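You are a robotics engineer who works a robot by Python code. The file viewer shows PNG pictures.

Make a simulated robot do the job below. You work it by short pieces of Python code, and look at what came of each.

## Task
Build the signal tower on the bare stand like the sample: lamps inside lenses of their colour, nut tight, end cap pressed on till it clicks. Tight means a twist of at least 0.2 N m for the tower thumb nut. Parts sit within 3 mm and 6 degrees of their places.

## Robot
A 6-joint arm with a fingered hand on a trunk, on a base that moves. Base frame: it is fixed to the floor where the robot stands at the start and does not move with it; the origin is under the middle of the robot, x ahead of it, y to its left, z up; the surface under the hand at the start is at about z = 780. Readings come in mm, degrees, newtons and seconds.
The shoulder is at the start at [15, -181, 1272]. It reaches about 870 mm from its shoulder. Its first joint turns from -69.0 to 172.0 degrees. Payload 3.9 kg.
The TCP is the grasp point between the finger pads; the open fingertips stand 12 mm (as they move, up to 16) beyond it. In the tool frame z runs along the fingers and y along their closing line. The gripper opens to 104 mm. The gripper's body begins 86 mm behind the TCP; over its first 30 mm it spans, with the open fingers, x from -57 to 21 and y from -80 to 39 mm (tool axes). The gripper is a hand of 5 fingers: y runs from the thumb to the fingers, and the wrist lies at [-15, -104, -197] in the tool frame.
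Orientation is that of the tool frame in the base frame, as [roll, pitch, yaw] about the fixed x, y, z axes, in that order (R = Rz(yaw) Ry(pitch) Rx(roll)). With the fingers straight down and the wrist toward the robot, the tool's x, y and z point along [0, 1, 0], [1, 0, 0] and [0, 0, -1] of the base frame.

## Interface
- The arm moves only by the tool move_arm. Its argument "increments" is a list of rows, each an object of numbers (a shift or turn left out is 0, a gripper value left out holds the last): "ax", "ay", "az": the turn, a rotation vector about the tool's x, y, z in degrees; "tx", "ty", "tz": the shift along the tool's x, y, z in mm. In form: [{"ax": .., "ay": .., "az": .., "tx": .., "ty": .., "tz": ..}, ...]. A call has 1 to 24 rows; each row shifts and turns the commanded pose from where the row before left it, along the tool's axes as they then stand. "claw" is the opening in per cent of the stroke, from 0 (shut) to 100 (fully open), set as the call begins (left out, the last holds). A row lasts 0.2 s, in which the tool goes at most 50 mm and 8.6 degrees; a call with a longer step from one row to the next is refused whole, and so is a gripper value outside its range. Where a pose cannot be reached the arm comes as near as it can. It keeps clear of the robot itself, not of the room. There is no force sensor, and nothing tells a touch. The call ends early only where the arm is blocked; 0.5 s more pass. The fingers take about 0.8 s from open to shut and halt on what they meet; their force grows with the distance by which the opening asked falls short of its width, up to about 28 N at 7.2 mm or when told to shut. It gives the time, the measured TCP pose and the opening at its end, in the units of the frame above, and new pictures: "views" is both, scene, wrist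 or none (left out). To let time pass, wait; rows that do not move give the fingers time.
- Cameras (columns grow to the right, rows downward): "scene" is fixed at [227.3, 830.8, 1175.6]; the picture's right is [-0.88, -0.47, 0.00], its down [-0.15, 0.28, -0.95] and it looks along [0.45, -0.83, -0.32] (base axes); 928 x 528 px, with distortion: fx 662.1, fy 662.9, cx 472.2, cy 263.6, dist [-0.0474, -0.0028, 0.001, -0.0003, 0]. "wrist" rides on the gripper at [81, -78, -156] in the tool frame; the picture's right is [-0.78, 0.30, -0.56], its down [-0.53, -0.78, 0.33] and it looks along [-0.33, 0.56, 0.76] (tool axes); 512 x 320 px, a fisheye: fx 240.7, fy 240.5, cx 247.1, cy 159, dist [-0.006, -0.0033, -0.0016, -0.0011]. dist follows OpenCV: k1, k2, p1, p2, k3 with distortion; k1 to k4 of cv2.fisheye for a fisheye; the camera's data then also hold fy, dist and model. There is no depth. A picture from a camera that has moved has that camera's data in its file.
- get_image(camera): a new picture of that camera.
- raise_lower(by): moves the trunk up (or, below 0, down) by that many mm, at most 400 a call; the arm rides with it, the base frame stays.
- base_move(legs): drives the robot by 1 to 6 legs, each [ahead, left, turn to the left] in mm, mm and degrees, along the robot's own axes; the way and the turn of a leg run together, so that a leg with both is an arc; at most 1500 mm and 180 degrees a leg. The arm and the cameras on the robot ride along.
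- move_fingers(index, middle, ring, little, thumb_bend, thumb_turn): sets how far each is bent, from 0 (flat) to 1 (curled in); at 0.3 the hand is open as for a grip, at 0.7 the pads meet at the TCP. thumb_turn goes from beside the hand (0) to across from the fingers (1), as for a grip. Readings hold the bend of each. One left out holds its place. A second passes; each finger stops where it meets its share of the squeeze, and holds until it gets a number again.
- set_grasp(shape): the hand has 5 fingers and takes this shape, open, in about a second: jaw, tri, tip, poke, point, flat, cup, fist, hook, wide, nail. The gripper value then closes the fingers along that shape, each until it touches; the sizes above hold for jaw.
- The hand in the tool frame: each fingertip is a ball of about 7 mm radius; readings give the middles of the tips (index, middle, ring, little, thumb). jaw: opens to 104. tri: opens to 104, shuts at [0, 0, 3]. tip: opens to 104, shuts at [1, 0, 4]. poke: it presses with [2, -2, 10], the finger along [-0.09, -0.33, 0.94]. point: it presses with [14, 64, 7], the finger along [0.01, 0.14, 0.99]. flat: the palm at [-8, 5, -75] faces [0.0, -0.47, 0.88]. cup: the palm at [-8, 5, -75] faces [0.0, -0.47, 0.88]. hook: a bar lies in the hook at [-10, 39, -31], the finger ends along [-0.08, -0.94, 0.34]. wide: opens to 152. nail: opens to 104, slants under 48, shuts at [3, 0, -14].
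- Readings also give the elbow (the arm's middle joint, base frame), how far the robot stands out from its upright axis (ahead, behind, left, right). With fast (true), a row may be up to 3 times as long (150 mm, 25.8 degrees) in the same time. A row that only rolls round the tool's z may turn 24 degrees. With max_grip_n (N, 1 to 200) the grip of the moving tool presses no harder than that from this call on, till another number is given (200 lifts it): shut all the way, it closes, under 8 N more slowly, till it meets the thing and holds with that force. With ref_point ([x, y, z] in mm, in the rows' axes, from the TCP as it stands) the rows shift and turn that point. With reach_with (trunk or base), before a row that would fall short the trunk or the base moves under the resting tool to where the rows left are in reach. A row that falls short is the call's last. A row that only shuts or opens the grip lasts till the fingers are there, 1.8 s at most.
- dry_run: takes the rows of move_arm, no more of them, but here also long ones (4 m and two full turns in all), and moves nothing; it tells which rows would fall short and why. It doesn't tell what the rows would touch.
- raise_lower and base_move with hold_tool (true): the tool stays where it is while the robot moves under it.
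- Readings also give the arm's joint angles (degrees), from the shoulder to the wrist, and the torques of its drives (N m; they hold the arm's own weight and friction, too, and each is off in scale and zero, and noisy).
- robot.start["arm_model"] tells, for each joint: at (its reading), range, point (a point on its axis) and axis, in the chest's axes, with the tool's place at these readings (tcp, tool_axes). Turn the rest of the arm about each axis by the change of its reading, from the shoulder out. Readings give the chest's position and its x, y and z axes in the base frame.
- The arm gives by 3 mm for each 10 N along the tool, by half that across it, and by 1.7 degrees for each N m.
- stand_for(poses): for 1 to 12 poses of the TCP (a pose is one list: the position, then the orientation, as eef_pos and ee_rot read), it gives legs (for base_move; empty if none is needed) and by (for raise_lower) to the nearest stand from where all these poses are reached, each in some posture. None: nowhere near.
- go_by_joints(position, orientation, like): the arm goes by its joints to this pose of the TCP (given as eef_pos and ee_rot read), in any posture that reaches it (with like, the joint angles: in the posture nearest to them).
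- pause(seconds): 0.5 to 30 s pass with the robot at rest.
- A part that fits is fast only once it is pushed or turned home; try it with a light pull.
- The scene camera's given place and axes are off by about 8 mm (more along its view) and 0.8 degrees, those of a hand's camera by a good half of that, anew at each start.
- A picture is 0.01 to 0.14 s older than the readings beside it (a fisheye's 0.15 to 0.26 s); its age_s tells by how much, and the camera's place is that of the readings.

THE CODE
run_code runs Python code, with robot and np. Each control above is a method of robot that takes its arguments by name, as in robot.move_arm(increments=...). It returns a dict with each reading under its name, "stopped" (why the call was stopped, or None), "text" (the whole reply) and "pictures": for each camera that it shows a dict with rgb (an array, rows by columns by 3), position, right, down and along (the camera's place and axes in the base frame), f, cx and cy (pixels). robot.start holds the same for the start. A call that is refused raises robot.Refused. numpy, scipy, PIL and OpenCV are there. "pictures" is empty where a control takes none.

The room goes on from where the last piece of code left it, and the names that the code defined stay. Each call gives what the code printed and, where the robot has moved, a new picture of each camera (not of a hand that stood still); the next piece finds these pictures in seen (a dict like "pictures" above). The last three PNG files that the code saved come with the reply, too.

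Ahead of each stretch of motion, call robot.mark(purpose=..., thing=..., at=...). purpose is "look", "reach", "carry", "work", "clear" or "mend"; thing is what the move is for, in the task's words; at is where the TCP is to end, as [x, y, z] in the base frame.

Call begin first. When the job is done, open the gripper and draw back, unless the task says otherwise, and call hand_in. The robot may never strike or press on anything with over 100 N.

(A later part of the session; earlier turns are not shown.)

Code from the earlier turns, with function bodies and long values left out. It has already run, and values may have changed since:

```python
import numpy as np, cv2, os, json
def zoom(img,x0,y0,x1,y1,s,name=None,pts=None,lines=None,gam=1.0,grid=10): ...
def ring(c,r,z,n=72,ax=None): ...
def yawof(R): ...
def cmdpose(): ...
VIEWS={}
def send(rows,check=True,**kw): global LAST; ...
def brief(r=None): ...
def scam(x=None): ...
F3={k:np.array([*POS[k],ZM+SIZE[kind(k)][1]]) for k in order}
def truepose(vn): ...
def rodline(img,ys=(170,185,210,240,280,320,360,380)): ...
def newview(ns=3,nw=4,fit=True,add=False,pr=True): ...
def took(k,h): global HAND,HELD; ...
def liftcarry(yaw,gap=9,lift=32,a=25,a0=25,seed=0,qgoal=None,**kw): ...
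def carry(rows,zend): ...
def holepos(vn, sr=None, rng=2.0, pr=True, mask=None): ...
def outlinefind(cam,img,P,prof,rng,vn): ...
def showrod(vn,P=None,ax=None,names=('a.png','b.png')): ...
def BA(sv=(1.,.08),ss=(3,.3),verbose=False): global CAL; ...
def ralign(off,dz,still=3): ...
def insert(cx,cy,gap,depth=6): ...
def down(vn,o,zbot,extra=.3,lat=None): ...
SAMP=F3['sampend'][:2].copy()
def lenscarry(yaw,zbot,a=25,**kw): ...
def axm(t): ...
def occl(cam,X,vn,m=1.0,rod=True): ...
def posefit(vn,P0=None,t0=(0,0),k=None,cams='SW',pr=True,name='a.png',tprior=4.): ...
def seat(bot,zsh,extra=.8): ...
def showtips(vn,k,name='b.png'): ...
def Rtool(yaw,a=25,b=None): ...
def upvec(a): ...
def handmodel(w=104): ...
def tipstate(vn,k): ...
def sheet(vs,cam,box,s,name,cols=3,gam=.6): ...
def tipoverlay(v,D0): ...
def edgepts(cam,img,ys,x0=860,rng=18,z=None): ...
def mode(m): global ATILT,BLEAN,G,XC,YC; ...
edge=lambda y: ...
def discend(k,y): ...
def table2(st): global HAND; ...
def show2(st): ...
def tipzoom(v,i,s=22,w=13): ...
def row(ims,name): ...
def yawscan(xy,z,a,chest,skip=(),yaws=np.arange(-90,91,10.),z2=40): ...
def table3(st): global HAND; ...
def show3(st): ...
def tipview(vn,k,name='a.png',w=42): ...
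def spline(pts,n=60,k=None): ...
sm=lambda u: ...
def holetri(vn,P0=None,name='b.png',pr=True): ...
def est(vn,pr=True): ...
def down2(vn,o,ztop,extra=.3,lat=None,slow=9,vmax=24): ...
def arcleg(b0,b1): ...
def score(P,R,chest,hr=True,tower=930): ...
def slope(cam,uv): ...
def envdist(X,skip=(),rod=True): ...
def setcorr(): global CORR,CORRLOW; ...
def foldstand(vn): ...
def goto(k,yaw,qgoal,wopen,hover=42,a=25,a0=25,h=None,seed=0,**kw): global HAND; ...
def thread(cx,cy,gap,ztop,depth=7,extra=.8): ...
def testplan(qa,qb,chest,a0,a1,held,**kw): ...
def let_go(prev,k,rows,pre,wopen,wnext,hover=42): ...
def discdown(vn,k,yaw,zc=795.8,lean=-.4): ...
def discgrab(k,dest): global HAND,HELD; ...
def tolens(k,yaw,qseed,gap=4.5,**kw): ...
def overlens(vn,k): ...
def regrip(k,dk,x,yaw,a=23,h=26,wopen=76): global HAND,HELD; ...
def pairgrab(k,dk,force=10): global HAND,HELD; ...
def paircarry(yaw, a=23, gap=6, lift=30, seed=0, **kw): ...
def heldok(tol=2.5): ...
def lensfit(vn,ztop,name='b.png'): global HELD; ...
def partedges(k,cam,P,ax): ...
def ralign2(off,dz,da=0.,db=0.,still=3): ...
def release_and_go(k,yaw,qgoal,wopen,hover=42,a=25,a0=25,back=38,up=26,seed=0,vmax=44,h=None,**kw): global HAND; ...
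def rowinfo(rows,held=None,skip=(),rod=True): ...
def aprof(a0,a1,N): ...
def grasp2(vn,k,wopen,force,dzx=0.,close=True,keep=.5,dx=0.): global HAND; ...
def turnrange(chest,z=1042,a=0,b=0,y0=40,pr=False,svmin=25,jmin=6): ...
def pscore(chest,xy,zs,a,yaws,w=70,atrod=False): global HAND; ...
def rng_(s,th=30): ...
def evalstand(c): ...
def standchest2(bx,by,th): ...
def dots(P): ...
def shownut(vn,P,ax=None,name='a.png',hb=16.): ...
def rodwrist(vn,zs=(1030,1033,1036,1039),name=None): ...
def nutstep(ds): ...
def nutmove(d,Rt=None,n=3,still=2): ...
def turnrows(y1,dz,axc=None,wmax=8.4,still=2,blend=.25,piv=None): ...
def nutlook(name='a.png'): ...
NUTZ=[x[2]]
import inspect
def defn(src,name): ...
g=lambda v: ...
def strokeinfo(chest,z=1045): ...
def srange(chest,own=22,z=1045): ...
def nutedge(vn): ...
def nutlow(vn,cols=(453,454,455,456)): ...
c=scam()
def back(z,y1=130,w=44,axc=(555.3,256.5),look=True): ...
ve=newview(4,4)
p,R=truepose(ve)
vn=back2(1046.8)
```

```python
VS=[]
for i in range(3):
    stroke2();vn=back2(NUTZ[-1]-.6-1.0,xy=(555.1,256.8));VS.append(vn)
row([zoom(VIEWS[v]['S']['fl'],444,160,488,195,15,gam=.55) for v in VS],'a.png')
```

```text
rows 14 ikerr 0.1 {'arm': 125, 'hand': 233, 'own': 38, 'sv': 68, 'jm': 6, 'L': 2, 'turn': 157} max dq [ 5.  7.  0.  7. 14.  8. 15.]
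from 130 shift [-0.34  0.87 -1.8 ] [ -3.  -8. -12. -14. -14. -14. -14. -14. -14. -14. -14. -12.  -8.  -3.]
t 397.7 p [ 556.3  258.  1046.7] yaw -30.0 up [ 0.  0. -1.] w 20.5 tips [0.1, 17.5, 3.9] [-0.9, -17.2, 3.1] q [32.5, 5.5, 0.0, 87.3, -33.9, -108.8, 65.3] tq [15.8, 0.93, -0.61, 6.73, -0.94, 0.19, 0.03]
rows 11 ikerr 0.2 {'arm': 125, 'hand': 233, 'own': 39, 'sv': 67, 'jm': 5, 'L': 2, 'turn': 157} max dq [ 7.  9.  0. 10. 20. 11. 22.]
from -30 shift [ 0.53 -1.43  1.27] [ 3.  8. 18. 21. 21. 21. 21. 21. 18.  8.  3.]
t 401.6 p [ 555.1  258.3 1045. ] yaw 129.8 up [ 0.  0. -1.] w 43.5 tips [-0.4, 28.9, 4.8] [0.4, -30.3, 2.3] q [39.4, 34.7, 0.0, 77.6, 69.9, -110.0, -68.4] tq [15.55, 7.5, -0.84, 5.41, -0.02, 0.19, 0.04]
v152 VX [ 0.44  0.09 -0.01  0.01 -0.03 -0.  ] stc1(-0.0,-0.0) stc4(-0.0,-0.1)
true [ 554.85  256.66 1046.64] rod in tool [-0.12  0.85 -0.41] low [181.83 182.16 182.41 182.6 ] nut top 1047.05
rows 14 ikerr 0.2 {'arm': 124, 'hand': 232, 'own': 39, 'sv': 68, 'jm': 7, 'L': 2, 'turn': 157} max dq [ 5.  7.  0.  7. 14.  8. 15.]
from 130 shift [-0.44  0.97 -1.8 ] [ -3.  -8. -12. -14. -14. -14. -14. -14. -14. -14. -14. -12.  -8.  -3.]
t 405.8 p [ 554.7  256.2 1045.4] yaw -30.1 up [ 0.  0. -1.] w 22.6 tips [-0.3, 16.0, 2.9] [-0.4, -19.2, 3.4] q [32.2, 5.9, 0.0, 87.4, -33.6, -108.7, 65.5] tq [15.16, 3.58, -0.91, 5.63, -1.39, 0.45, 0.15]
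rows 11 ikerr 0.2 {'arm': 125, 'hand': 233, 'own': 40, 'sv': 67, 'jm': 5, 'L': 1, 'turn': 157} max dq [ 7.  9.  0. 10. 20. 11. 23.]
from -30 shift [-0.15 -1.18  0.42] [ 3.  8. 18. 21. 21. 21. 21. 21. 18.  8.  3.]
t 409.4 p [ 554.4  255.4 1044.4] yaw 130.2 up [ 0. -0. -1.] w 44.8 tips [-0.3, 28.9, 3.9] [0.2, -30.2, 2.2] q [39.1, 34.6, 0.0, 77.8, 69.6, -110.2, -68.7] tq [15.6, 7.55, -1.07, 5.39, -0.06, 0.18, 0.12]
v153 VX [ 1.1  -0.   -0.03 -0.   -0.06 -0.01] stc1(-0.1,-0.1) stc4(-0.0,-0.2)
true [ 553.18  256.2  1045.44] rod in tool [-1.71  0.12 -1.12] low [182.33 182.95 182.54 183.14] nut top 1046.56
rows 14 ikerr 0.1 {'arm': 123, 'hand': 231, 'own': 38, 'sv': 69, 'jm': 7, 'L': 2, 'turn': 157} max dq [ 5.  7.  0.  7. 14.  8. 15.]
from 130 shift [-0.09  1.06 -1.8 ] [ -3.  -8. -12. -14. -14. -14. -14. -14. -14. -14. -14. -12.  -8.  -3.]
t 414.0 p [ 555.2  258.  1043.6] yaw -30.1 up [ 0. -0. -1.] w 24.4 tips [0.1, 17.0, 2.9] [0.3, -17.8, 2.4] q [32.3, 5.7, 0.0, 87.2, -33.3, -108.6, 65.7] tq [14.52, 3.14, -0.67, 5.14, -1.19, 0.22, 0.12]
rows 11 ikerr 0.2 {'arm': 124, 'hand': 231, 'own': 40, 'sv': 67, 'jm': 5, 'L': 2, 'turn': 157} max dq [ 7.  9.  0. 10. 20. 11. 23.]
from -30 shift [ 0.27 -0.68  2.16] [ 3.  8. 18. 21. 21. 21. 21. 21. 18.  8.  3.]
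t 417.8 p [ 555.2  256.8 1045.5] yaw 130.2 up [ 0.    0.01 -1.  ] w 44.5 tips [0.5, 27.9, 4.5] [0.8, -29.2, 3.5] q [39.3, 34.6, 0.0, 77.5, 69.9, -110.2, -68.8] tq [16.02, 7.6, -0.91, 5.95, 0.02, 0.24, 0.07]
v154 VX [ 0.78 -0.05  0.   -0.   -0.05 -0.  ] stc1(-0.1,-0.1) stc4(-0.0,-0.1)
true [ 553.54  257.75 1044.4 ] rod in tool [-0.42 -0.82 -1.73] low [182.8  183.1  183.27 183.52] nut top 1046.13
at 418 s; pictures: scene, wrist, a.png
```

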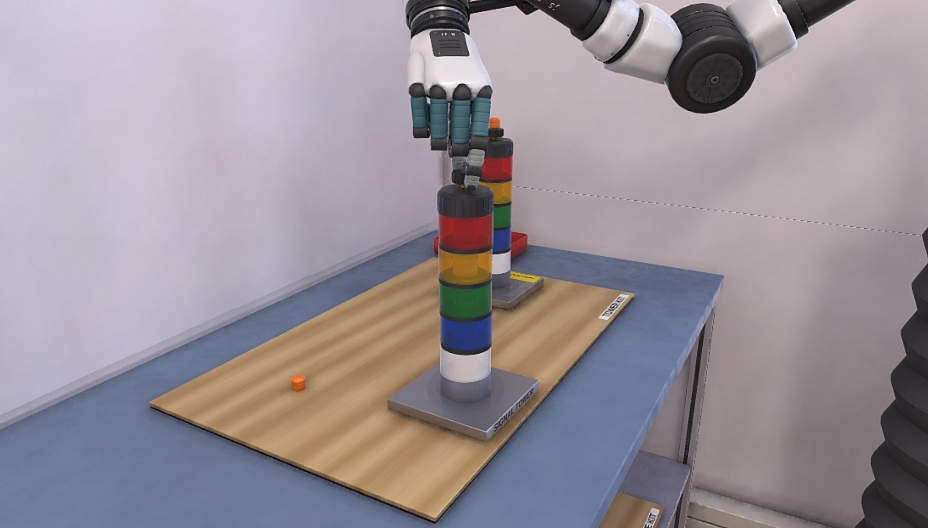

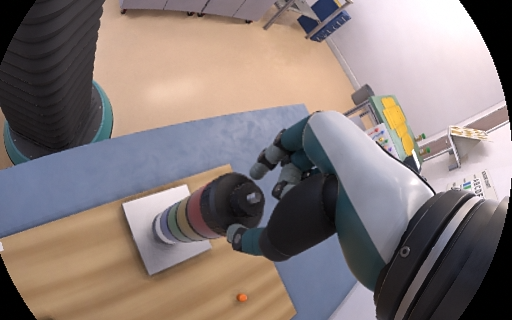

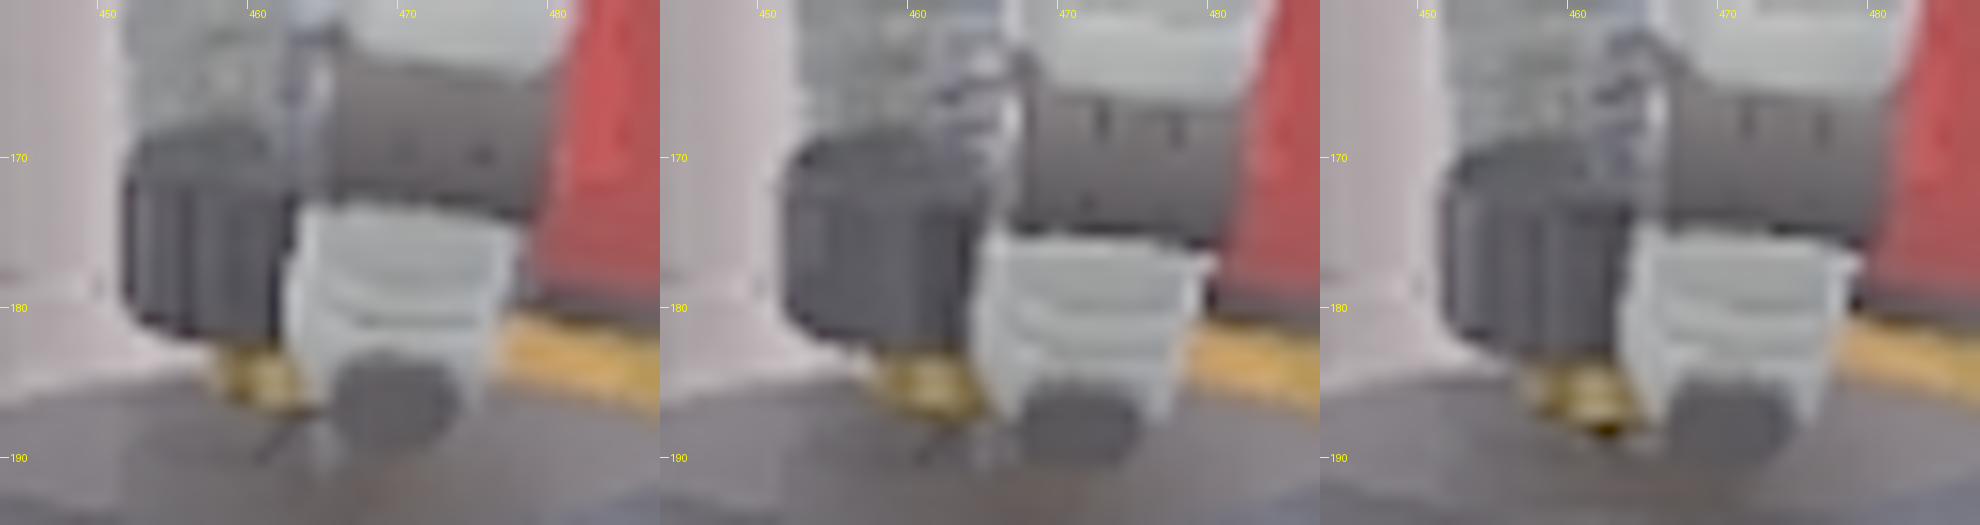

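```python
c=scam();d=c.pos[:2]-F3['rodtop'][:2];d/=np.linalg.norm(d)
for z in (1028,1029,1030,1031,1033):print(z,c.proj(np.array([*(F3['rodtop'][:2]+7*d),z])),c.proj(np.array([*F3['rodtop'][:2],z])))
for v in ('v146','v149','v151','v152','v153','v154'):
    f=VIEWS[v]['S']['fl'];print(v,(f[180:194,460:464,0]-f[180:194,460:464,2]).mean(1).round(),f[180:194,460:464].mean((1,2)).round())
us=c.proj(np.array([*SAMP,1036]));im=VIEWS['v154']['S']['fl']
L=[c.proj(ring(np.array([*SAMP,z]),r,0)) for z,r in ((1044,13),(1033.5,13.3),(1028,7),(1028,22))]
L2=[c.proj(ring(np.array([*F3['rodtop'][:2],z]),r,0)) for z,r in ((1046,13),(1035.5,13.3),(1028,7),(1028,22))]
row([zoom(im,us[0]-20,us[1]-24,us[0]+20,us[1]+18,20,gam=.5,lines=sum([dots(l) for l in L],[])),zoom(im,437,160,493,202,18,gam=.5,lines=sum([dots(l) for l in L2],[]))],'a.png')
```

```text
1028 [465.39 190.36] [465.39 188.85]
1029 [465.39 189.37] [465.39 187.87]
1030 [465.39 188.38] [465.39 186.89]
1031 [465.39 187.39] [465.39 185.91]
1033 [465.39 185.41] [465.39 183.95]
v146 [ 6. 27. 52. 63. 54. 32. 11.  2. -1. -1.  0.  1.  1.  2.] [49. 32. 85. 78. 77. 62. 57. 60. 57. 61. 58. 57. 58. 59.]
v149 [ 0. 14. 38. 56. 57. 41. 19.  4. -1. -1.  0.  1.  2.  2.] [37. 29. 56. 77. 77. 61. 57. 55. 53. 52. 52. 53. 53. 53.]
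v151 [-3.  1. 16. 37. 49. 43. 25.  9.  2.  1.  1.  2.  3.  3.] [48. 49. 27. 72. 68. 68. 51. 48. 50. 47. 47. 50. 51. 51.]
v152 [-4. -2.  8. 27. 45. 51. 39. 18.  5.  1.  1.  3.  4.  4.] [59. 58. 51. 53. 76. 72. 67. 47. 48. 46. 45. 48. 49. 48.]
v153 [-4. -3.  3. 20. 41. 53. 49. 31. 12.  3.  2.  4.  5.  5.] [34. 34. 32. 34. 66. 69. 72. 41. 39. 40. 38. 44. 48. 46.]
v154 [-3. -3. -1.  8. 27. 47. 54. 43. 23. 10.  6.  6.  6.  5.] [37. 37. 35. 29. 43. 72. 69. 73. 29. 40. 42. 46. 47. 45.]
at 418 s; pictures: a.png
```

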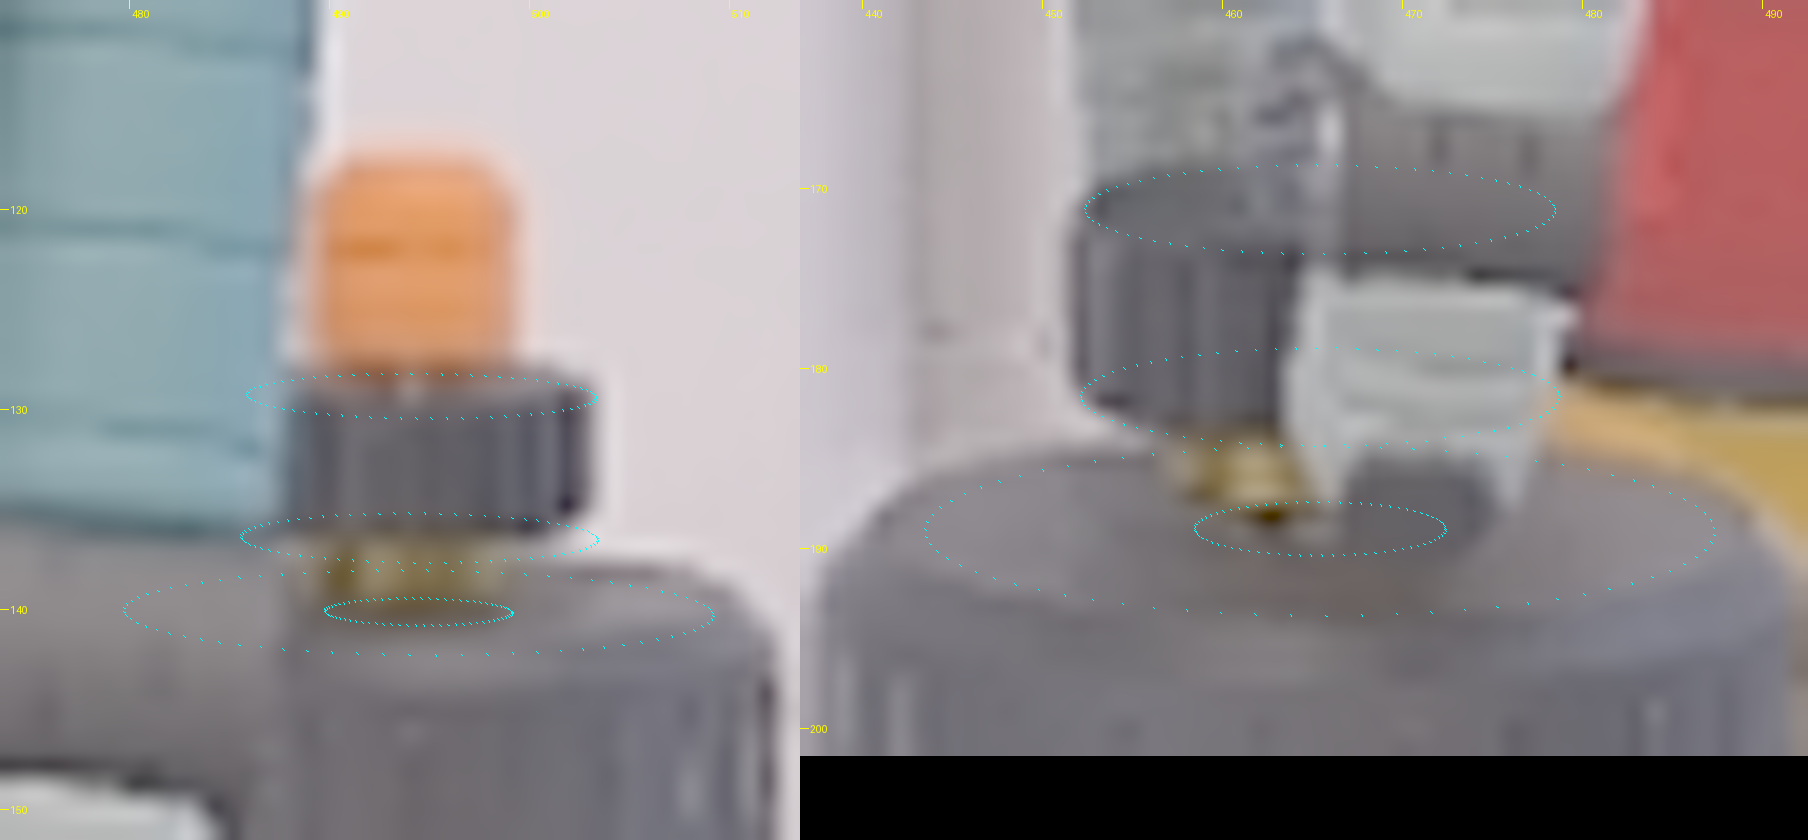

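```python
def hub(vn,c0=460,c1=464):
    f=VIEWS[vn]['S']['fl'];v=(f[178:196,c0:c1,0]-f[178:196,c0:c1,2]).mean(1);v=np.maximum(v-12,0);return 178+(v*np.arange(len(v))).sum()/v.sum()
print([round(hub(v),2) for v in ('v146','v149','v151','v152','v153','v154')],[round(hub(v),2) for v in ('v148','v150')])
def standdiff(vn,v0='v154'):
    a=VIEWS[vn]['S']['fl'][362:442,384:545].mean(2).astype(np.float32);b=VIEWS[v0]['S']['fl'][362:442,384:545].mean(2).astype(np.float32);o=[]
    for sl in (np.s_[25:60,0:35],np.s_[45:80,85:125],np.s_[5:45,130:161]):
        W=np.eye(2,3,dtype=np.float32);_,W=cv2.findTransformECC(b[sl].copy(),a[sl].copy(),W,cv2.MOTION_TRANSLATION);o.append(W[:,2].round(2))
    return np.array(o).ravel()
print(standdiff('v146'))
def endlook():
    ve=newview(6,4);p,R=truepose(ve);pc,Rc=cmdpose();print('rod in tool',R.T@(np.array([*F3['rodtop'][:2],NUTZ[-1]])-p),'hub %.2f'%hub(ve),'lag %.2f'%(yawof(R)-yawof(Rc)),'stand',standdiff(ve));return ve
stroke2(still=2);ve=endlook()
row([zoom(VIEWS[v]['S']['fl'],444,160,488,195,15,gam=.55) for v in ('v150',ve)]+[zoom(VIEWS[ve]['W']['fl'],220,170,275,225,10,gam=.5)],'a.png')
```

```text
[np.float64(183.06), np.float64(183.62), np.float64(184.23), np.float64(184.81), np.float64(185.22), np.float64(185.92)] [np.float64(183.6), np.float64(184.19)]
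[ 0.    0.01  0.16 -0.08  0.32 -0.17]
rows 14 ikerr 0.1 {'arm': 123, 'hand': 231, 'own': 38, 'sv': 68, 'jm': 7, 'L': 2, 'turn': 157} max dq [ 5.  7.  0.  7. 14.  8. 15.]
from 130 shift [-0.34  0.71 -1.8 ] [ -3.  -8. -12. -14. -14. -14. -14. -14. -14. -14. -14. -12.  -8.  -3.]
t 422.2 p [ 554.8  256.8 1042.4] yaw -30.0 up [ 0.  0. -1.] w 24.2 tips [1.6, 16.3, 2.7] [0.5, -17.3, 2.9] q [32.3, 5.6, 0.0, 87.2, -33.6, -108.6, 65.5] tq [16.38, 1.94, -0.91, 6.33, -1.11, 0.67, 0.16]
v155 VX [ 2.68 -0.07 -0.56  0.   -0.08 -0.05] stc2(0.2,-0.6) stc3(-0.2,0.5) stc4(0.2,0.1) matFL(0.2,0.2) matBL(-0.6,-0.0)
rod in tool [-0.53 -0.22 -1.71] hub 186.47 lag 0.17 stand [-0.12  0.12 -0.1   0.04  0.05 -0.04]
at 422 s; pictures: scene, wrist, a.png
```

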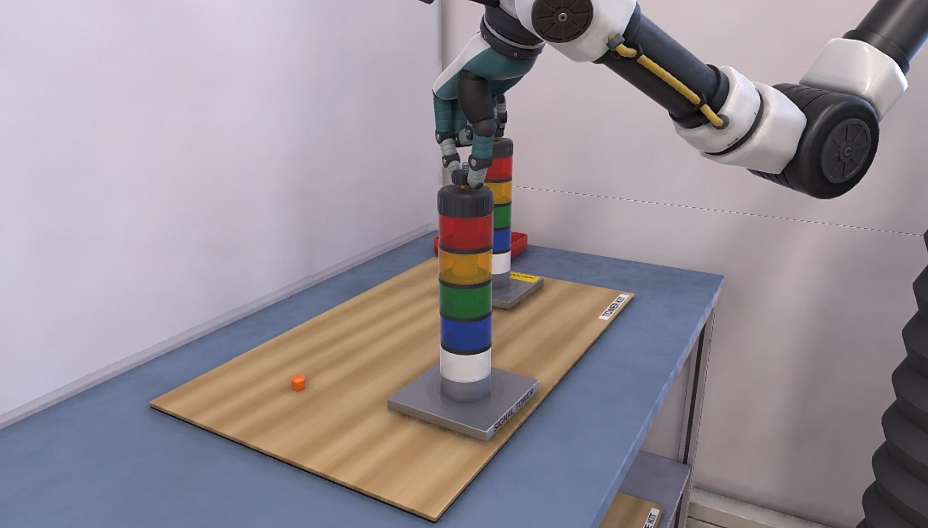

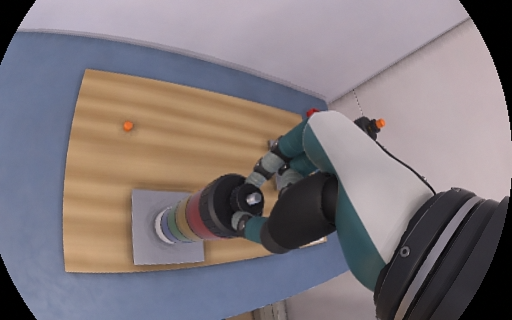

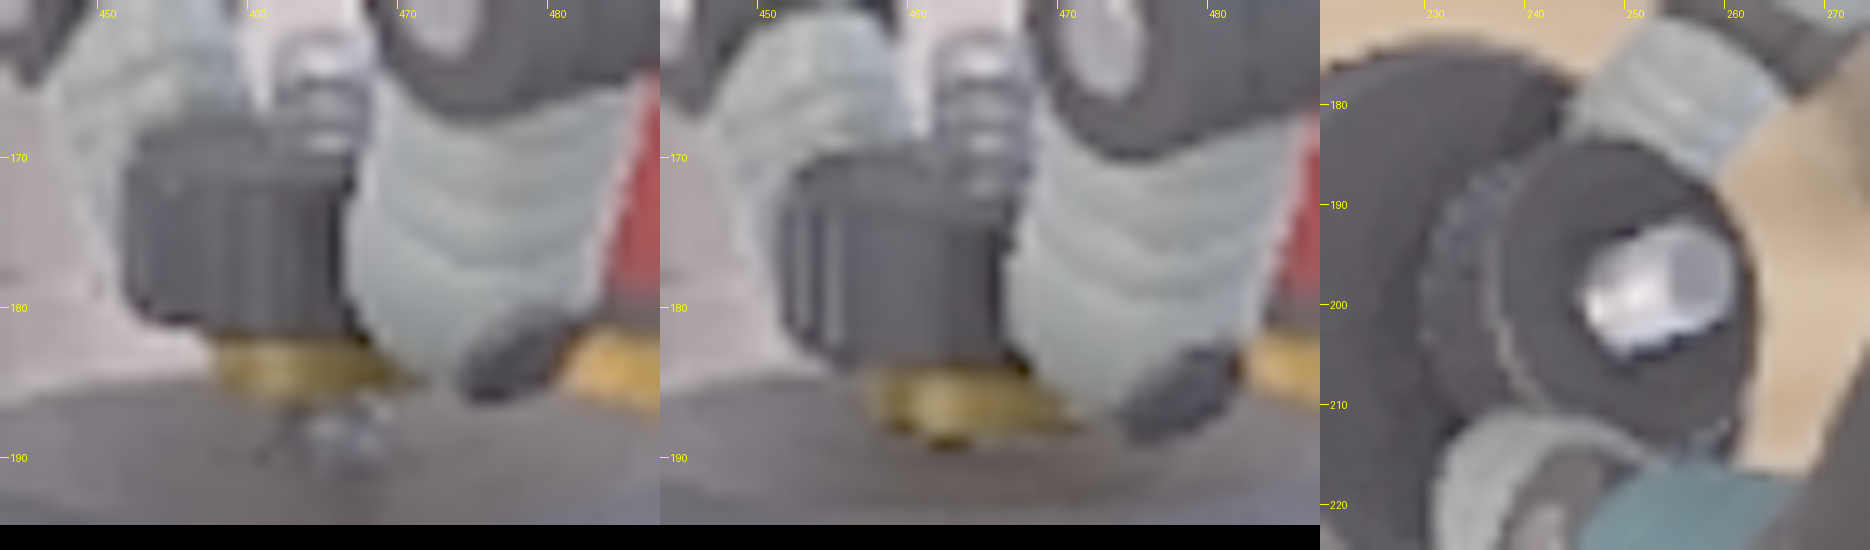

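```python
defn(inspect.getsource(back2).replace("zt=1049-(lo.mean()-180.3)","lo=round(hub(vn),2);zt=1049-(lo-183.06)"),'back2b')
vn=back2(1044.5,xy=(555.1,256.9))
stroke2(still=2);ve2=endlook()
row([zoom(VIEWS[v]['S']['fl'],444,160,488,195,15,gam=.55) for v in (ve,ve2)]+[zoom(VIEWS[ve2]['W']['fl'],220,170,275,225,10,gam=.5)],'a.png')
```

```text
rows 11 ikerr 0.2 {'arm': 124, 'hand': 231, 'own': 39, 'sv': 67, 'jm': 5, 'L': 1, 'turn': 157} max dq [ 7.  9.  0. 10. 20. 11. 23.]
from -30 shift [ 0.41 -0.99  1.34] [ 3.  8. 18. 21. 21. 21. 21. 21. 18.  8.  3.]
t 426.0 p [ 555.1  256.4 1042.5] yaw 130.0 up [ 0.    0.01 -1.  ] w 44.6 tips [-0.4, 28.8, 2.5] [0.2, -29.4, 2.7] q [39.2, 34.6, 0.0, 77.5, 70.0, -110.0, -68.8] tq [15.67, 6.94, -0.85, 5.64, 0.01, 0.24, 0.11]
v156 VX [ 0.26  0.41 -0.01  0.03 -0.02  0.  ] stc1(-0.1,0.1) stc4(-0.1,-0.1)
true [ 553.54  256.86 1044.85] rod in tool [-1.   -0.14 -0.68] low 186.53 nut top 1045.53
rows 14 ikerr 0.1 {'arm': 123, 'hand': 231, 'own': 38, 'sv': 68, 'jm': 7, 'L': 2, 'turn': 157} max dq [ 5.  7.  0.  7. 14.  8. 15.]
from 130 shift [-0.35  1.33 -1.8 ] [ -3.  -8. -12. -14. -14. -14. -14. -14. -14. -14. -14. -12.  -8.  -3.]
t 431.0 p [ 555.2  256.8 1043.4] yaw -30.0 up [ 0.  0. -1.] w 23.2 tips [0.2, 17.8, 3.7] [-1.9, -18.1, 1.5] q [32.3, 5.6, 0.0, 87.0, -33.6, -108.5, 65.6] tq [15.79, 2.46, -1.02, 5.71, -1.22, 0.42, 0.09]
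v157 VX [ 1.3  -0.13  0.32 -0.   -0.11 -0.07] stc2(0.1,-0.7) stc3(-0.1,0.3) stc4(-0.1,0.0) matFL(0.5,0.1) matBL(-0.6,0.2)
rod in tool [-0.54  0.15 -2.94] hub 186.96 lag 0.15 stand [-0.07  0.06 -0.02 -0.05  0.02 -0.07]
at 431 s; pictures: scene, wrist, a.png
```

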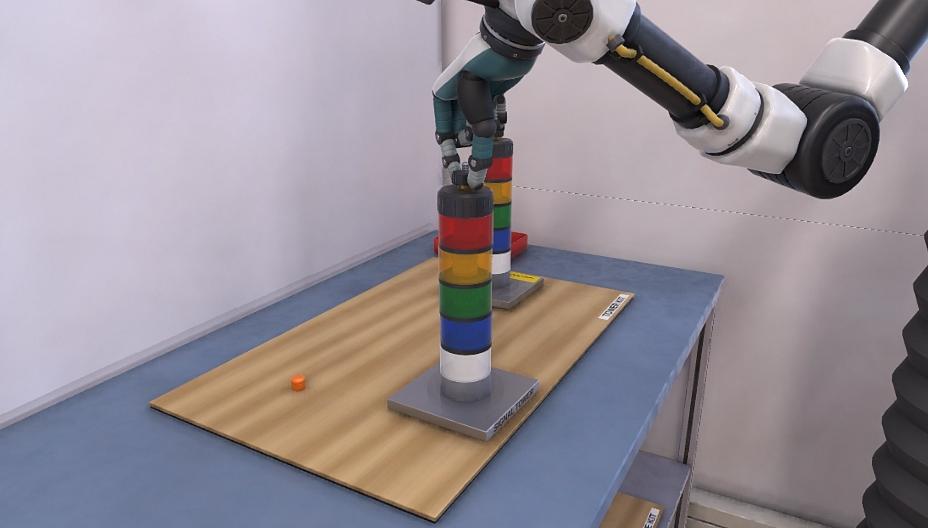

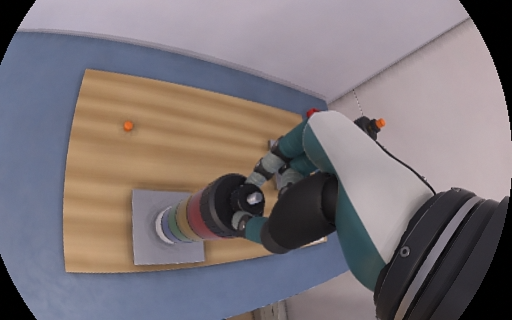

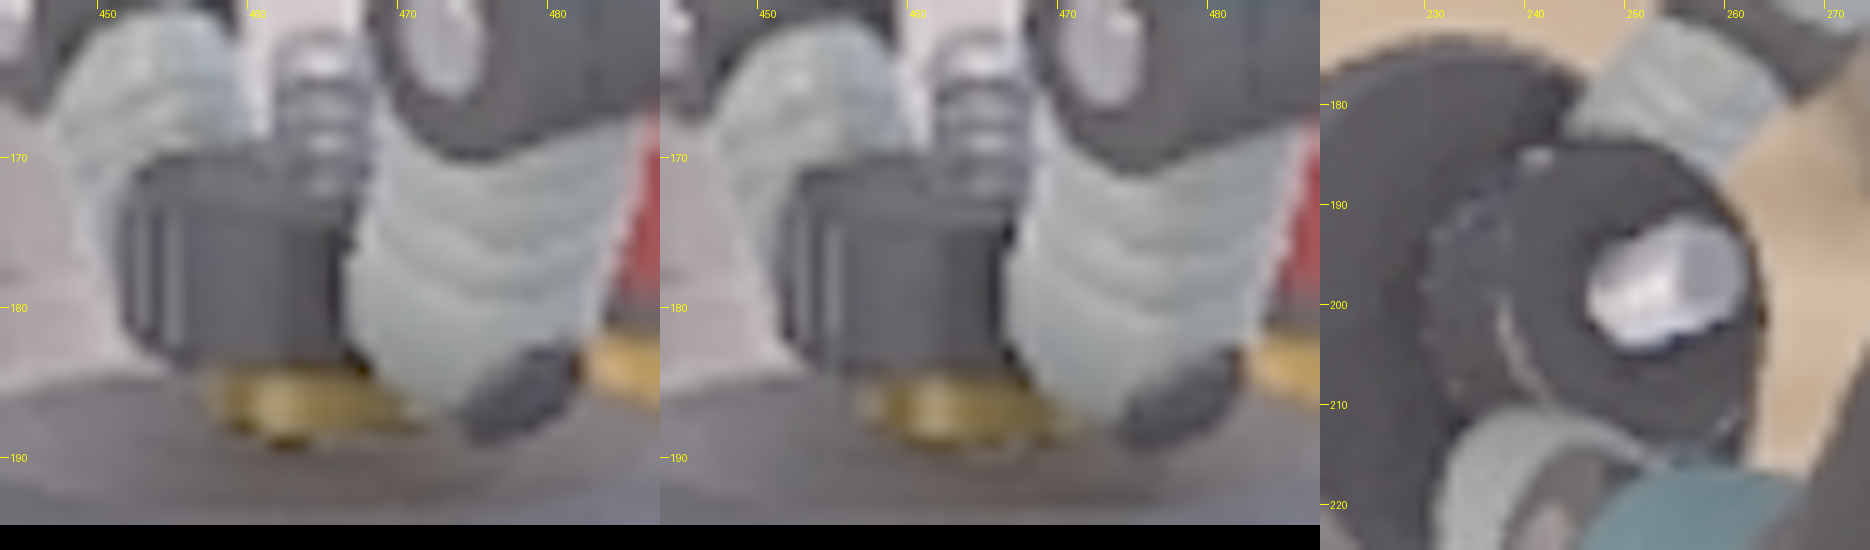

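```python
ve=ve2
vn=back2(1044.1,xy=(555.3,257.0))
stroke2(still=2);ve2=endlook()
row([zoom(VIEWS[v]['S']['fl'],434,160,498,215,11,gam=.5) for v in (ve,ve2)]+[zoom(VIEWS[ve2]['W']['fl'],220,170,275,225,10,gam=.5)],'a.png')
```

```text
rows 11 ikerr 0.2 {'arm': 123, 'hand': 231, 'own': 39, 'sv': 67, 'jm': 5, 'L': 2, 'turn': 157} max dq [ 7.  9.  0. 10. 20. 11. 23.]
from -30 shift [ 0.42 -1.39  1.24] [ 3.  8. 18. 21. 21. 21. 21. 21. 18.  8.  3.]
t 434.8 p [ 555.   256.9 1044.5] yaw 130.0 up [-0.  0. -1.] w 44.1 tips [0.7, 28.7, 3.6] [0.3, -29.6, 2.6] q [39.2, 34.7, 0.0, 77.6, 69.8, -110.0, -68.8] tq [15.37, 7.07, -0.85, 5.52, -0.05, 0.22, 0.13]
v158 VX [ 0.53  0.22  0.04  0.02 -0.04 -0.  ] stc1(-0.1,-0.1) stc4(-0.1,-0.1)
true [ 554.34  257.56 1044.61] rod in tool [ 0.06 -0.17 -0.41] low 187.04 nut top 1045.02
rows 14 ikerr 0.1 {'arm': 122, 'hand': 230, 'own': 38, 'sv': 69, 'jm': 7, 'L': 2, 'turn': 157} max dq [ 5.  7.  0.  7. 14.  8. 15.]
from 130 shift [-0.42  0.79 -1.8 ] [ -3.  -8. -12. -14. -14. -14. -14. -14. -14. -14. -14. -12.  -8.  -3.]
t 439.2 p [ 554.2  256.9 1042.7] yaw -30.3 up [ 0.    0.01 -1.  ] w 20.3 tips [-0.5, 15.7, 4.3] [0.1, -18.0, 2.9] q [32.1, 5.5, 0.0, 87.3, -34.1, -108.4, 65.8] tq [14.03, 0.92, -0.95, 5.08, -0.63, 0.0, 0.04]
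v159 VX [ 1.91  0.78  0.06  0.06 -0.1   0.  ] stc2(0.4,-0.6) stc3(-0.3,0.3) stc4(-0.0,0.2) matFL(0.4,0.1) matBL(-0.1,0.2)
rod in tool [ 0.27 -0.52 -2.33] hub 187.60 lag -0.12 stand [-0.16  0.09 -0.08  0.05  0.05 -0.05]
at 439 s; pictures: scene, wrist, a.png
```

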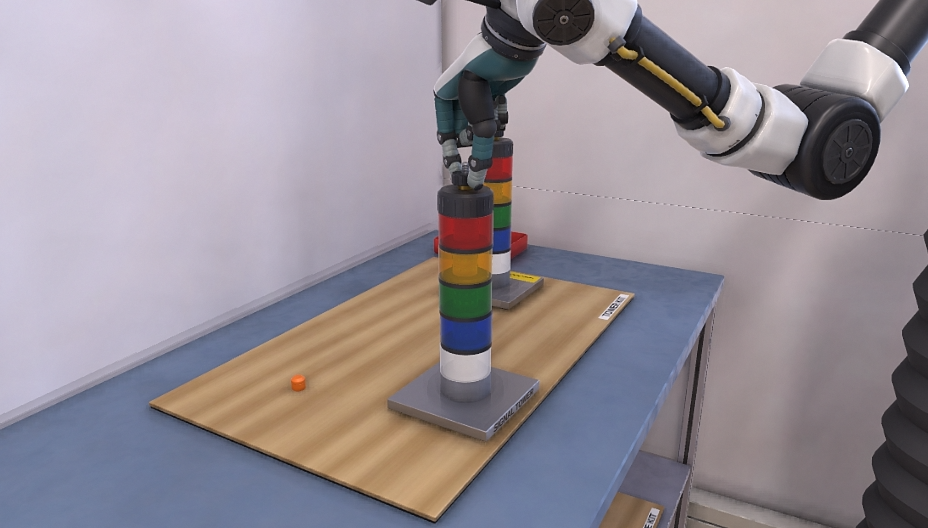

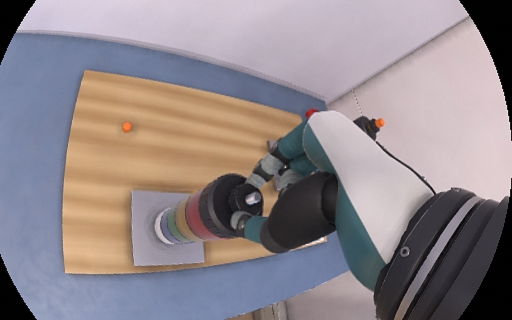

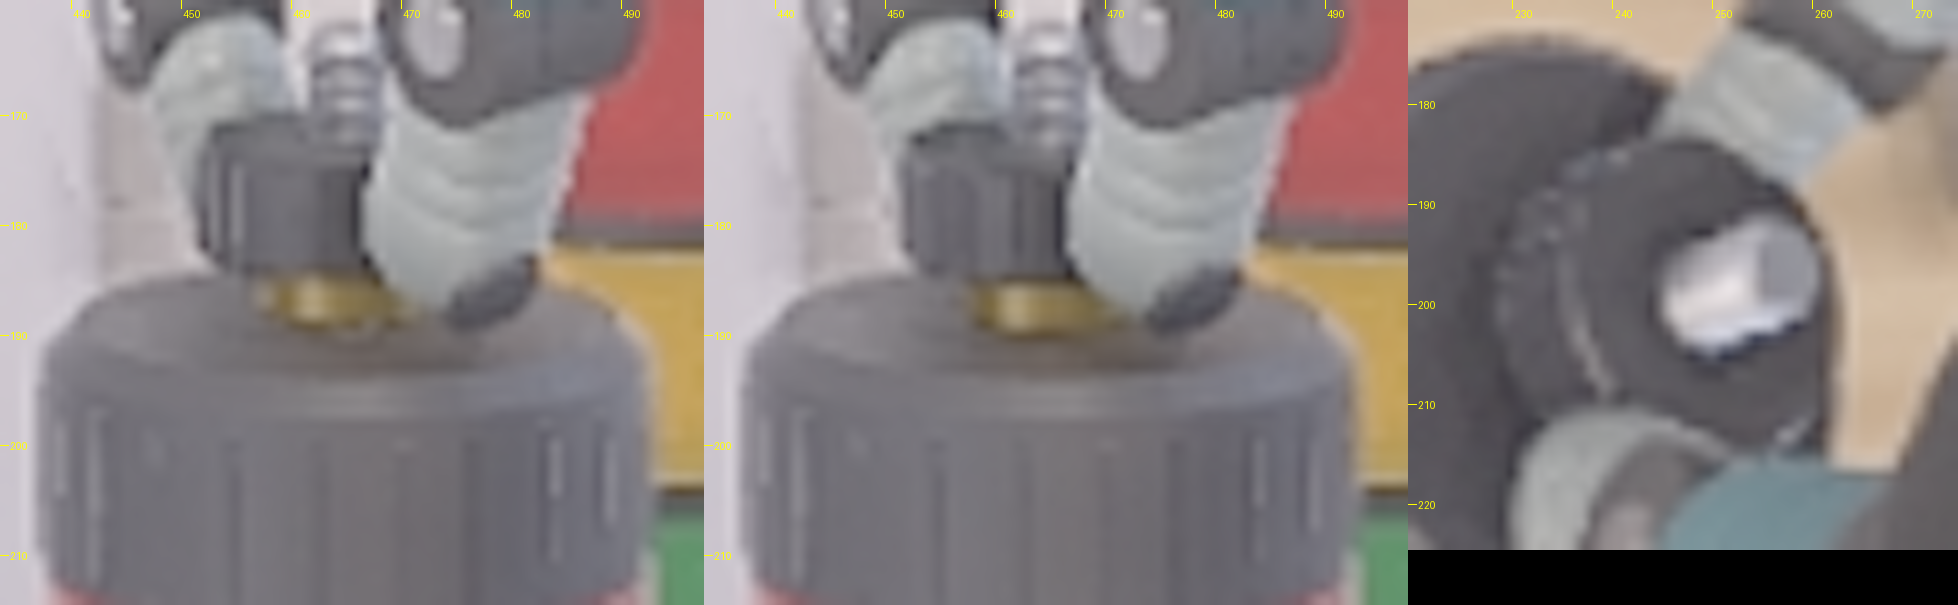

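```python
ve=ve2
vn=back2(1043.6,xy=(555.3,257.0))
stroke2(y1=50,dz=-1.2,F=12,still=2);ve2=endlook()
row([zoom(VIEWS[v]['S']['fl'],434,160,498,215,11,gam=.5) for v in (vn,ve2)]+[zoom(VIEWS[ve2]['W']['fl'],220,170,275,225,10,gam=.5)],'a.png')
```

```text
rows 11 ikerr 0.2 {'arm': 123, 'hand': 230, 'own': 40, 'sv': 67, 'jm': 5, 'L': 1, 'turn': 157} max dq [ 7.  9.  0. 10. 20. 11. 23.]
from -30 shift [ 0.4  -1.05  1.14] [ 3.  8. 18. 21. 21. 21. 21. 21. 18.  8.  3.]
t 443.1 p [ 554.8  258.2 1044.1] yaw 130.1 up [ 0.    0.01 -1.  ] w 44.1 tips [0.2, 29.4, 4.6] [-0.5, -30.2, 3.3] q [39.5, 34.5, 0.0, 77.0, 69.7, -110.0, -69.1] tq [14.69, 7.25, -0.98, 5.74, -0.05, 0.22, 0.09]
v160 VX [ 1.37 -1.   -0.   -0.06 -0.07 -0.  ] stc1(-0.1,-0.2) stc4(0.2,-0.1)
true [ 555.09  258.05 1043.41] rod in tool [ 0.95 -0.05 -0.87] low 187.78 nut top 1044.28
rows 9 ikerr 0.2 {'arm': 122, 'hand': 230, 'own': 96, 'sv': 69, 'jm': 7, 'L': 1, 'turn': 77} max dq [ 5.  3.  0.  6. 10.  7. 14.]
from 130 shift [-0.27  1.19 -1.2 ] [ -3.  -8. -10. -12. -12. -12. -10.  -8.  -3.]
t 446.6 p [ 555.   257.3 1042.5] yaw 50.0 up [ 0.    0.01 -1.  ] w 19.9 tips [-0.1, 17.3, 4.1] [0.3, -18.4, 1.5] q [17.1, 31.7, 0.0, 109.4, 28.0, -86.9, 11.9] tq [9.62, 6.44, -0.69, 4.72, -0.53, -0.19, -0.02]
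v161 VX [ 0.9   0.17  0.39  0.02 -0.06  0.01] stc3(-0.2,-0.1) stc4(-0.2,0.0) matFL(0.1,0.4)
rod in tool [ 1.01 -0.81 -1.85] hub 187.88 lag 0.12 stand [-0.01 -0.02  0.05 -0.06  0.09 -0.06]
at 447 s; pictures: scene, wrist, a.png
```

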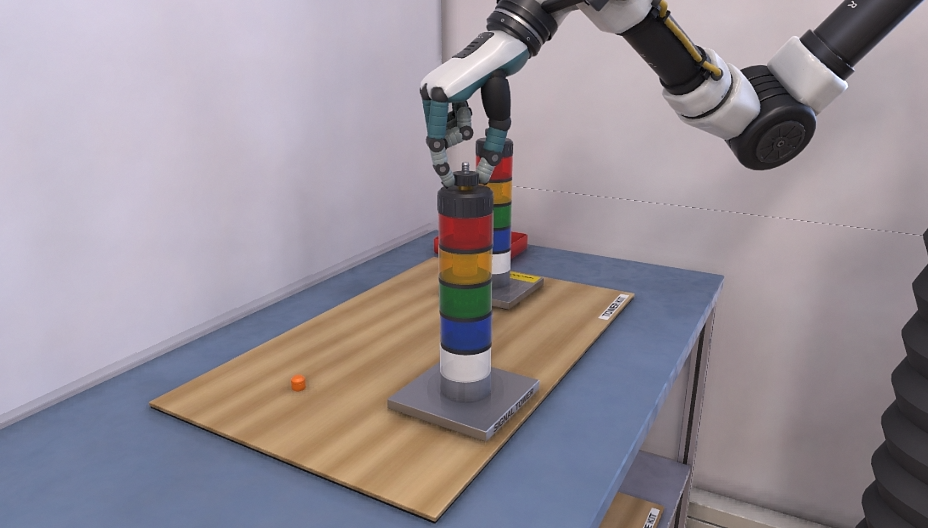

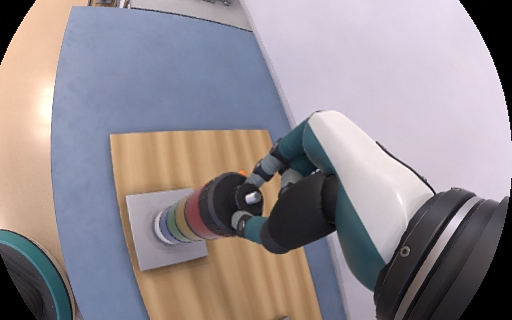

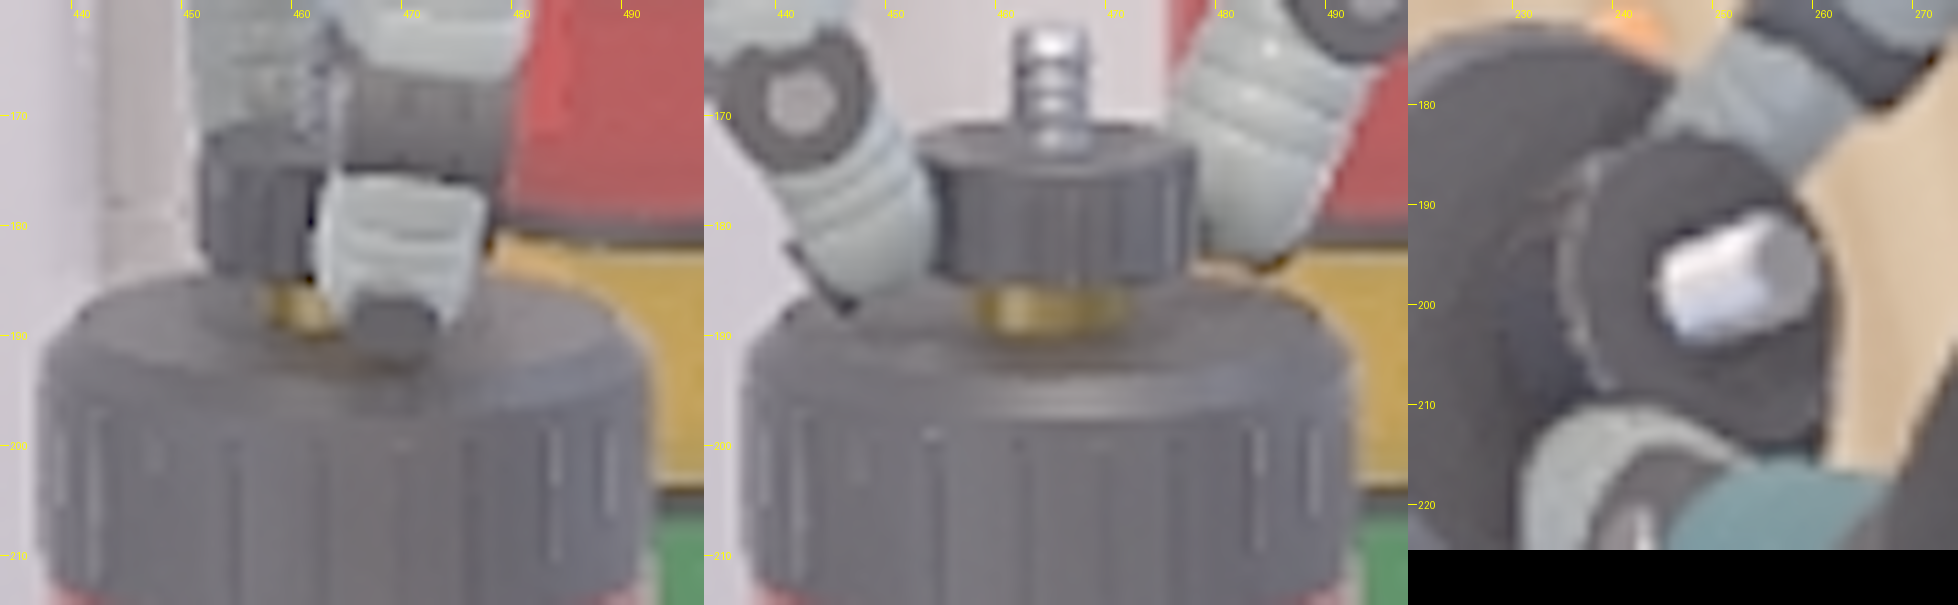

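```python
ve=ve2
stroke2(y1=-30,dz=-.5,F=12,still=2,lead=0);ve2=endlook()
row([zoom(VIEWS[v]['S']['fl'],434,160,498,215,11,gam=.5) for v in ('v159',ve2)]+[zoom(VIEWS[ve2]['W']['fl'],220,170,275,225,10,gam=.5)],'a.png')
```

```text
rows 9 ikerr 0.2 {'arm': 122, 'hand': 229, 'own': 38, 'sv': 71, 'jm': 7, 'L': 0, 'turn': 77} max dq [ 3.  5.  0.  5. 11.  3.  9.]
from 50 shift [-0.18  0.07 -0.5 ] [ -3.  -8. -10. -12. -12. -12. -10.  -8.  -3.]
t 449.3 p [ 556.3  257.5 1042.2] yaw -29.9 up [ 0.  0. -1.] w 21.1 tips [1.2, 16.3, 3.5] [-1.1, -19.1, 1.5] q [32.1, 5.7, 0.0, 87.2, -33.6, -108.3, 65.6] tq [14.87, 0.99, -1.06, 5.51, -0.73, 0.24, 0.18]
v162 VX [ 0.74  0.05  0.31  0.   -0.04  0.1 ] stc2(0.3,-0.0) stc3(-0.4,0.1) stc4(-0.2,0.5) matFL(0.2,-0.2) matBL(0.2,0.0)
rod in tool [ 0.26 -0.57 -2.41] hub 188.13 lag 0.18 stand [-0.15  0.12 -0.12  0.07  0.06 -0.04]
at 449 s; pictures: scene, wrist, a.png
```

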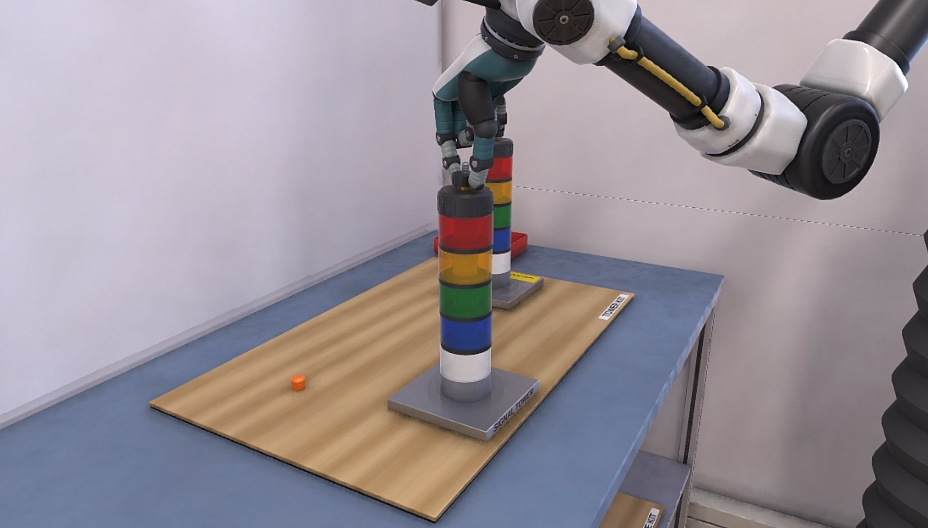

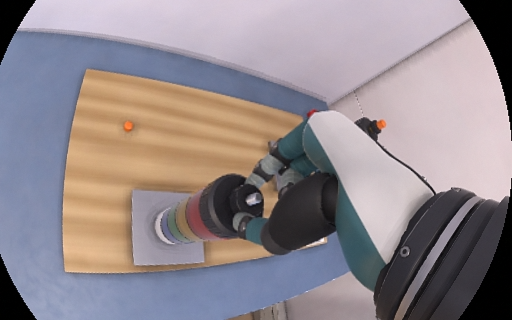

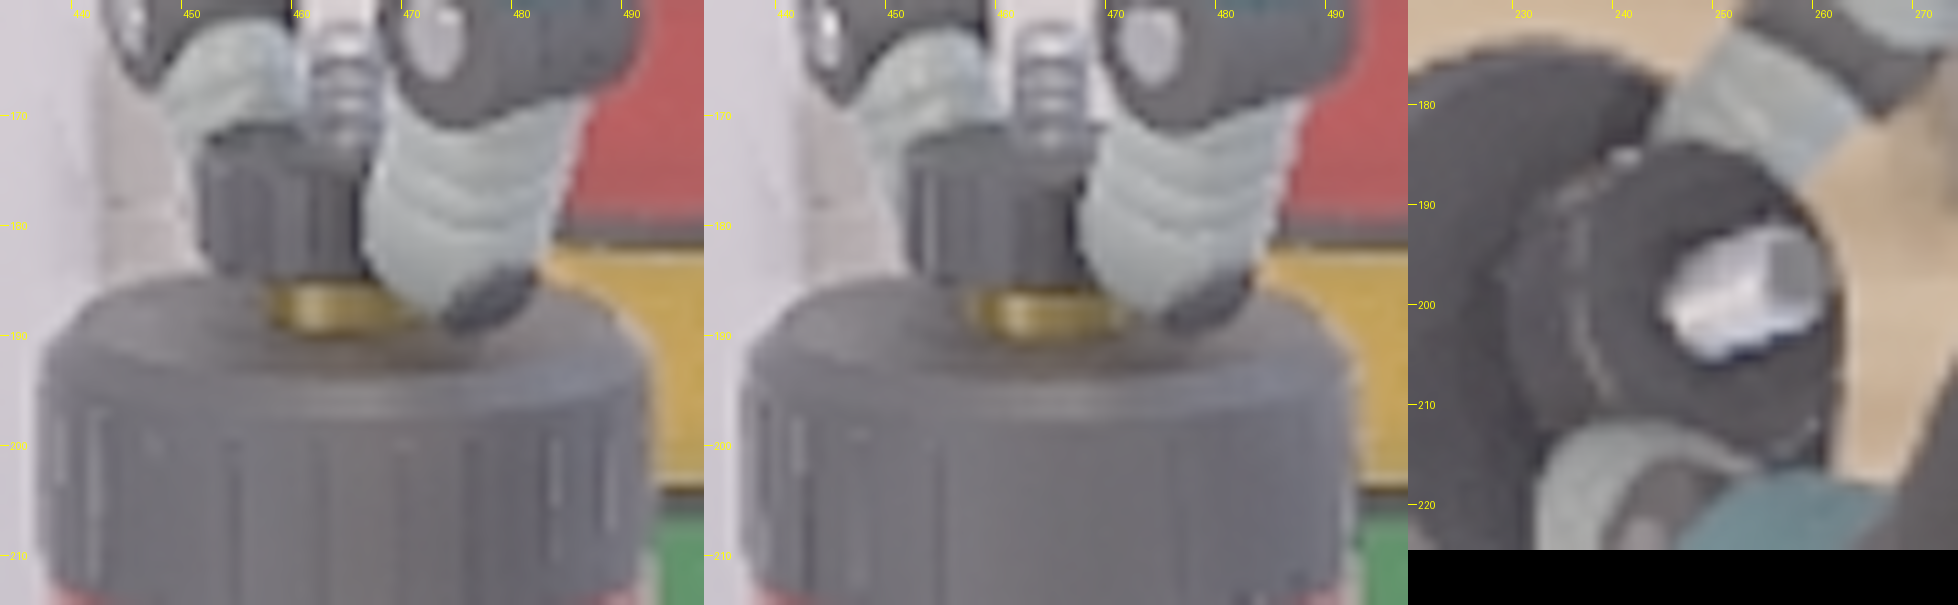

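```python
def fingershift(vn,v0='v159'):
    a=VIEWS[vn]['W']['fl'].mean(2).astype(np.float32);b=VIEWS[v0]['W']['fl'].mean(2).astype(np.float32);o=[]
    for sl in (np.s_[156:184,252:280],np.s_[211:238,231:256],np.s_[115:160,290:330]):
        W=np.eye(2,3,dtype=np.float32);_,W=cv2.findTransformECC(b[sl].copy(),a[sl].copy(),W,cv2.MOTION_TRANSLATION);o.append(W[:,2].round(2))
    return np.array(o).ravel()
for v in ('v148','v150','v155','v157','v161','v162'):print(v,fingershift(v),VIEWS[v]['r']['joint torques'],VIEWS[v]['r']['fingertips'][0],VIEWS[v]['r']['fingertips'][4])
row([zoom(VIEWS[v]['W']['fl'],220,150,290,245,9,gam=.6) for v in ('v157','v159','v162')],'a.png')
row([zoom(VIEWS[v]['S']['fl'],432,182,500,225,14,gam=.45) for v in ('v161','v162')],'b.png')
```

```text
v148 [-0.57  0.85  0.16  2.19  0.03  0.05] [17.12, 3.13, -1.09, 6.51, -1.27, 1.07, 0.26] [-0.2, 15.1, 3.9] [-1.1, -20.2, 2.6]
v150 [ 0.23 -1.5   0.63 -0.44 -0.    0.02] [14.7, 2.16, -1.03, 5.24, -0.87, 0.3, 0.09] [0.6, 16.8, 4.1] [0.1, -18.5, 2.9]
v155 [ 0.6  -1.85  0.74  0.22 -0.08 -0.15] [16.38, 1.94, -0.91, 6.33, -1.11, 0.67, 0.16] [1.6, 16.3, 2.7] [0.5, -17.3, 2.9]
v157 [ 1.07 -1.46  1.24  0.26  0.03 -0.03] [15.79, 2.46, -1.02, 5.71, -1.22, 0.42, 0.09] [0.2, 17.8, 3.7] [-1.9, -18.1, 1.5]
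v161 [-1.06 -0.86  0.96 -0.56  1.12  1.81] [9.62, 6.44, -0.69, 4.72, -0.53, -0.19, -0.02] [-0.1, 17.3, 4.1] [0.3, -18.4, 1.5]
v162 [-0.23  0.21  1.98  1.35  0.09  0.1 ] [14.87, 0.99, -1.06, 5.51, -0.73, 0.24, 0.18] [1.2, 16.3, 3.5] [-1.1, -19.1, 1.5]
at 449 s; pictures: a.png, b.png
```

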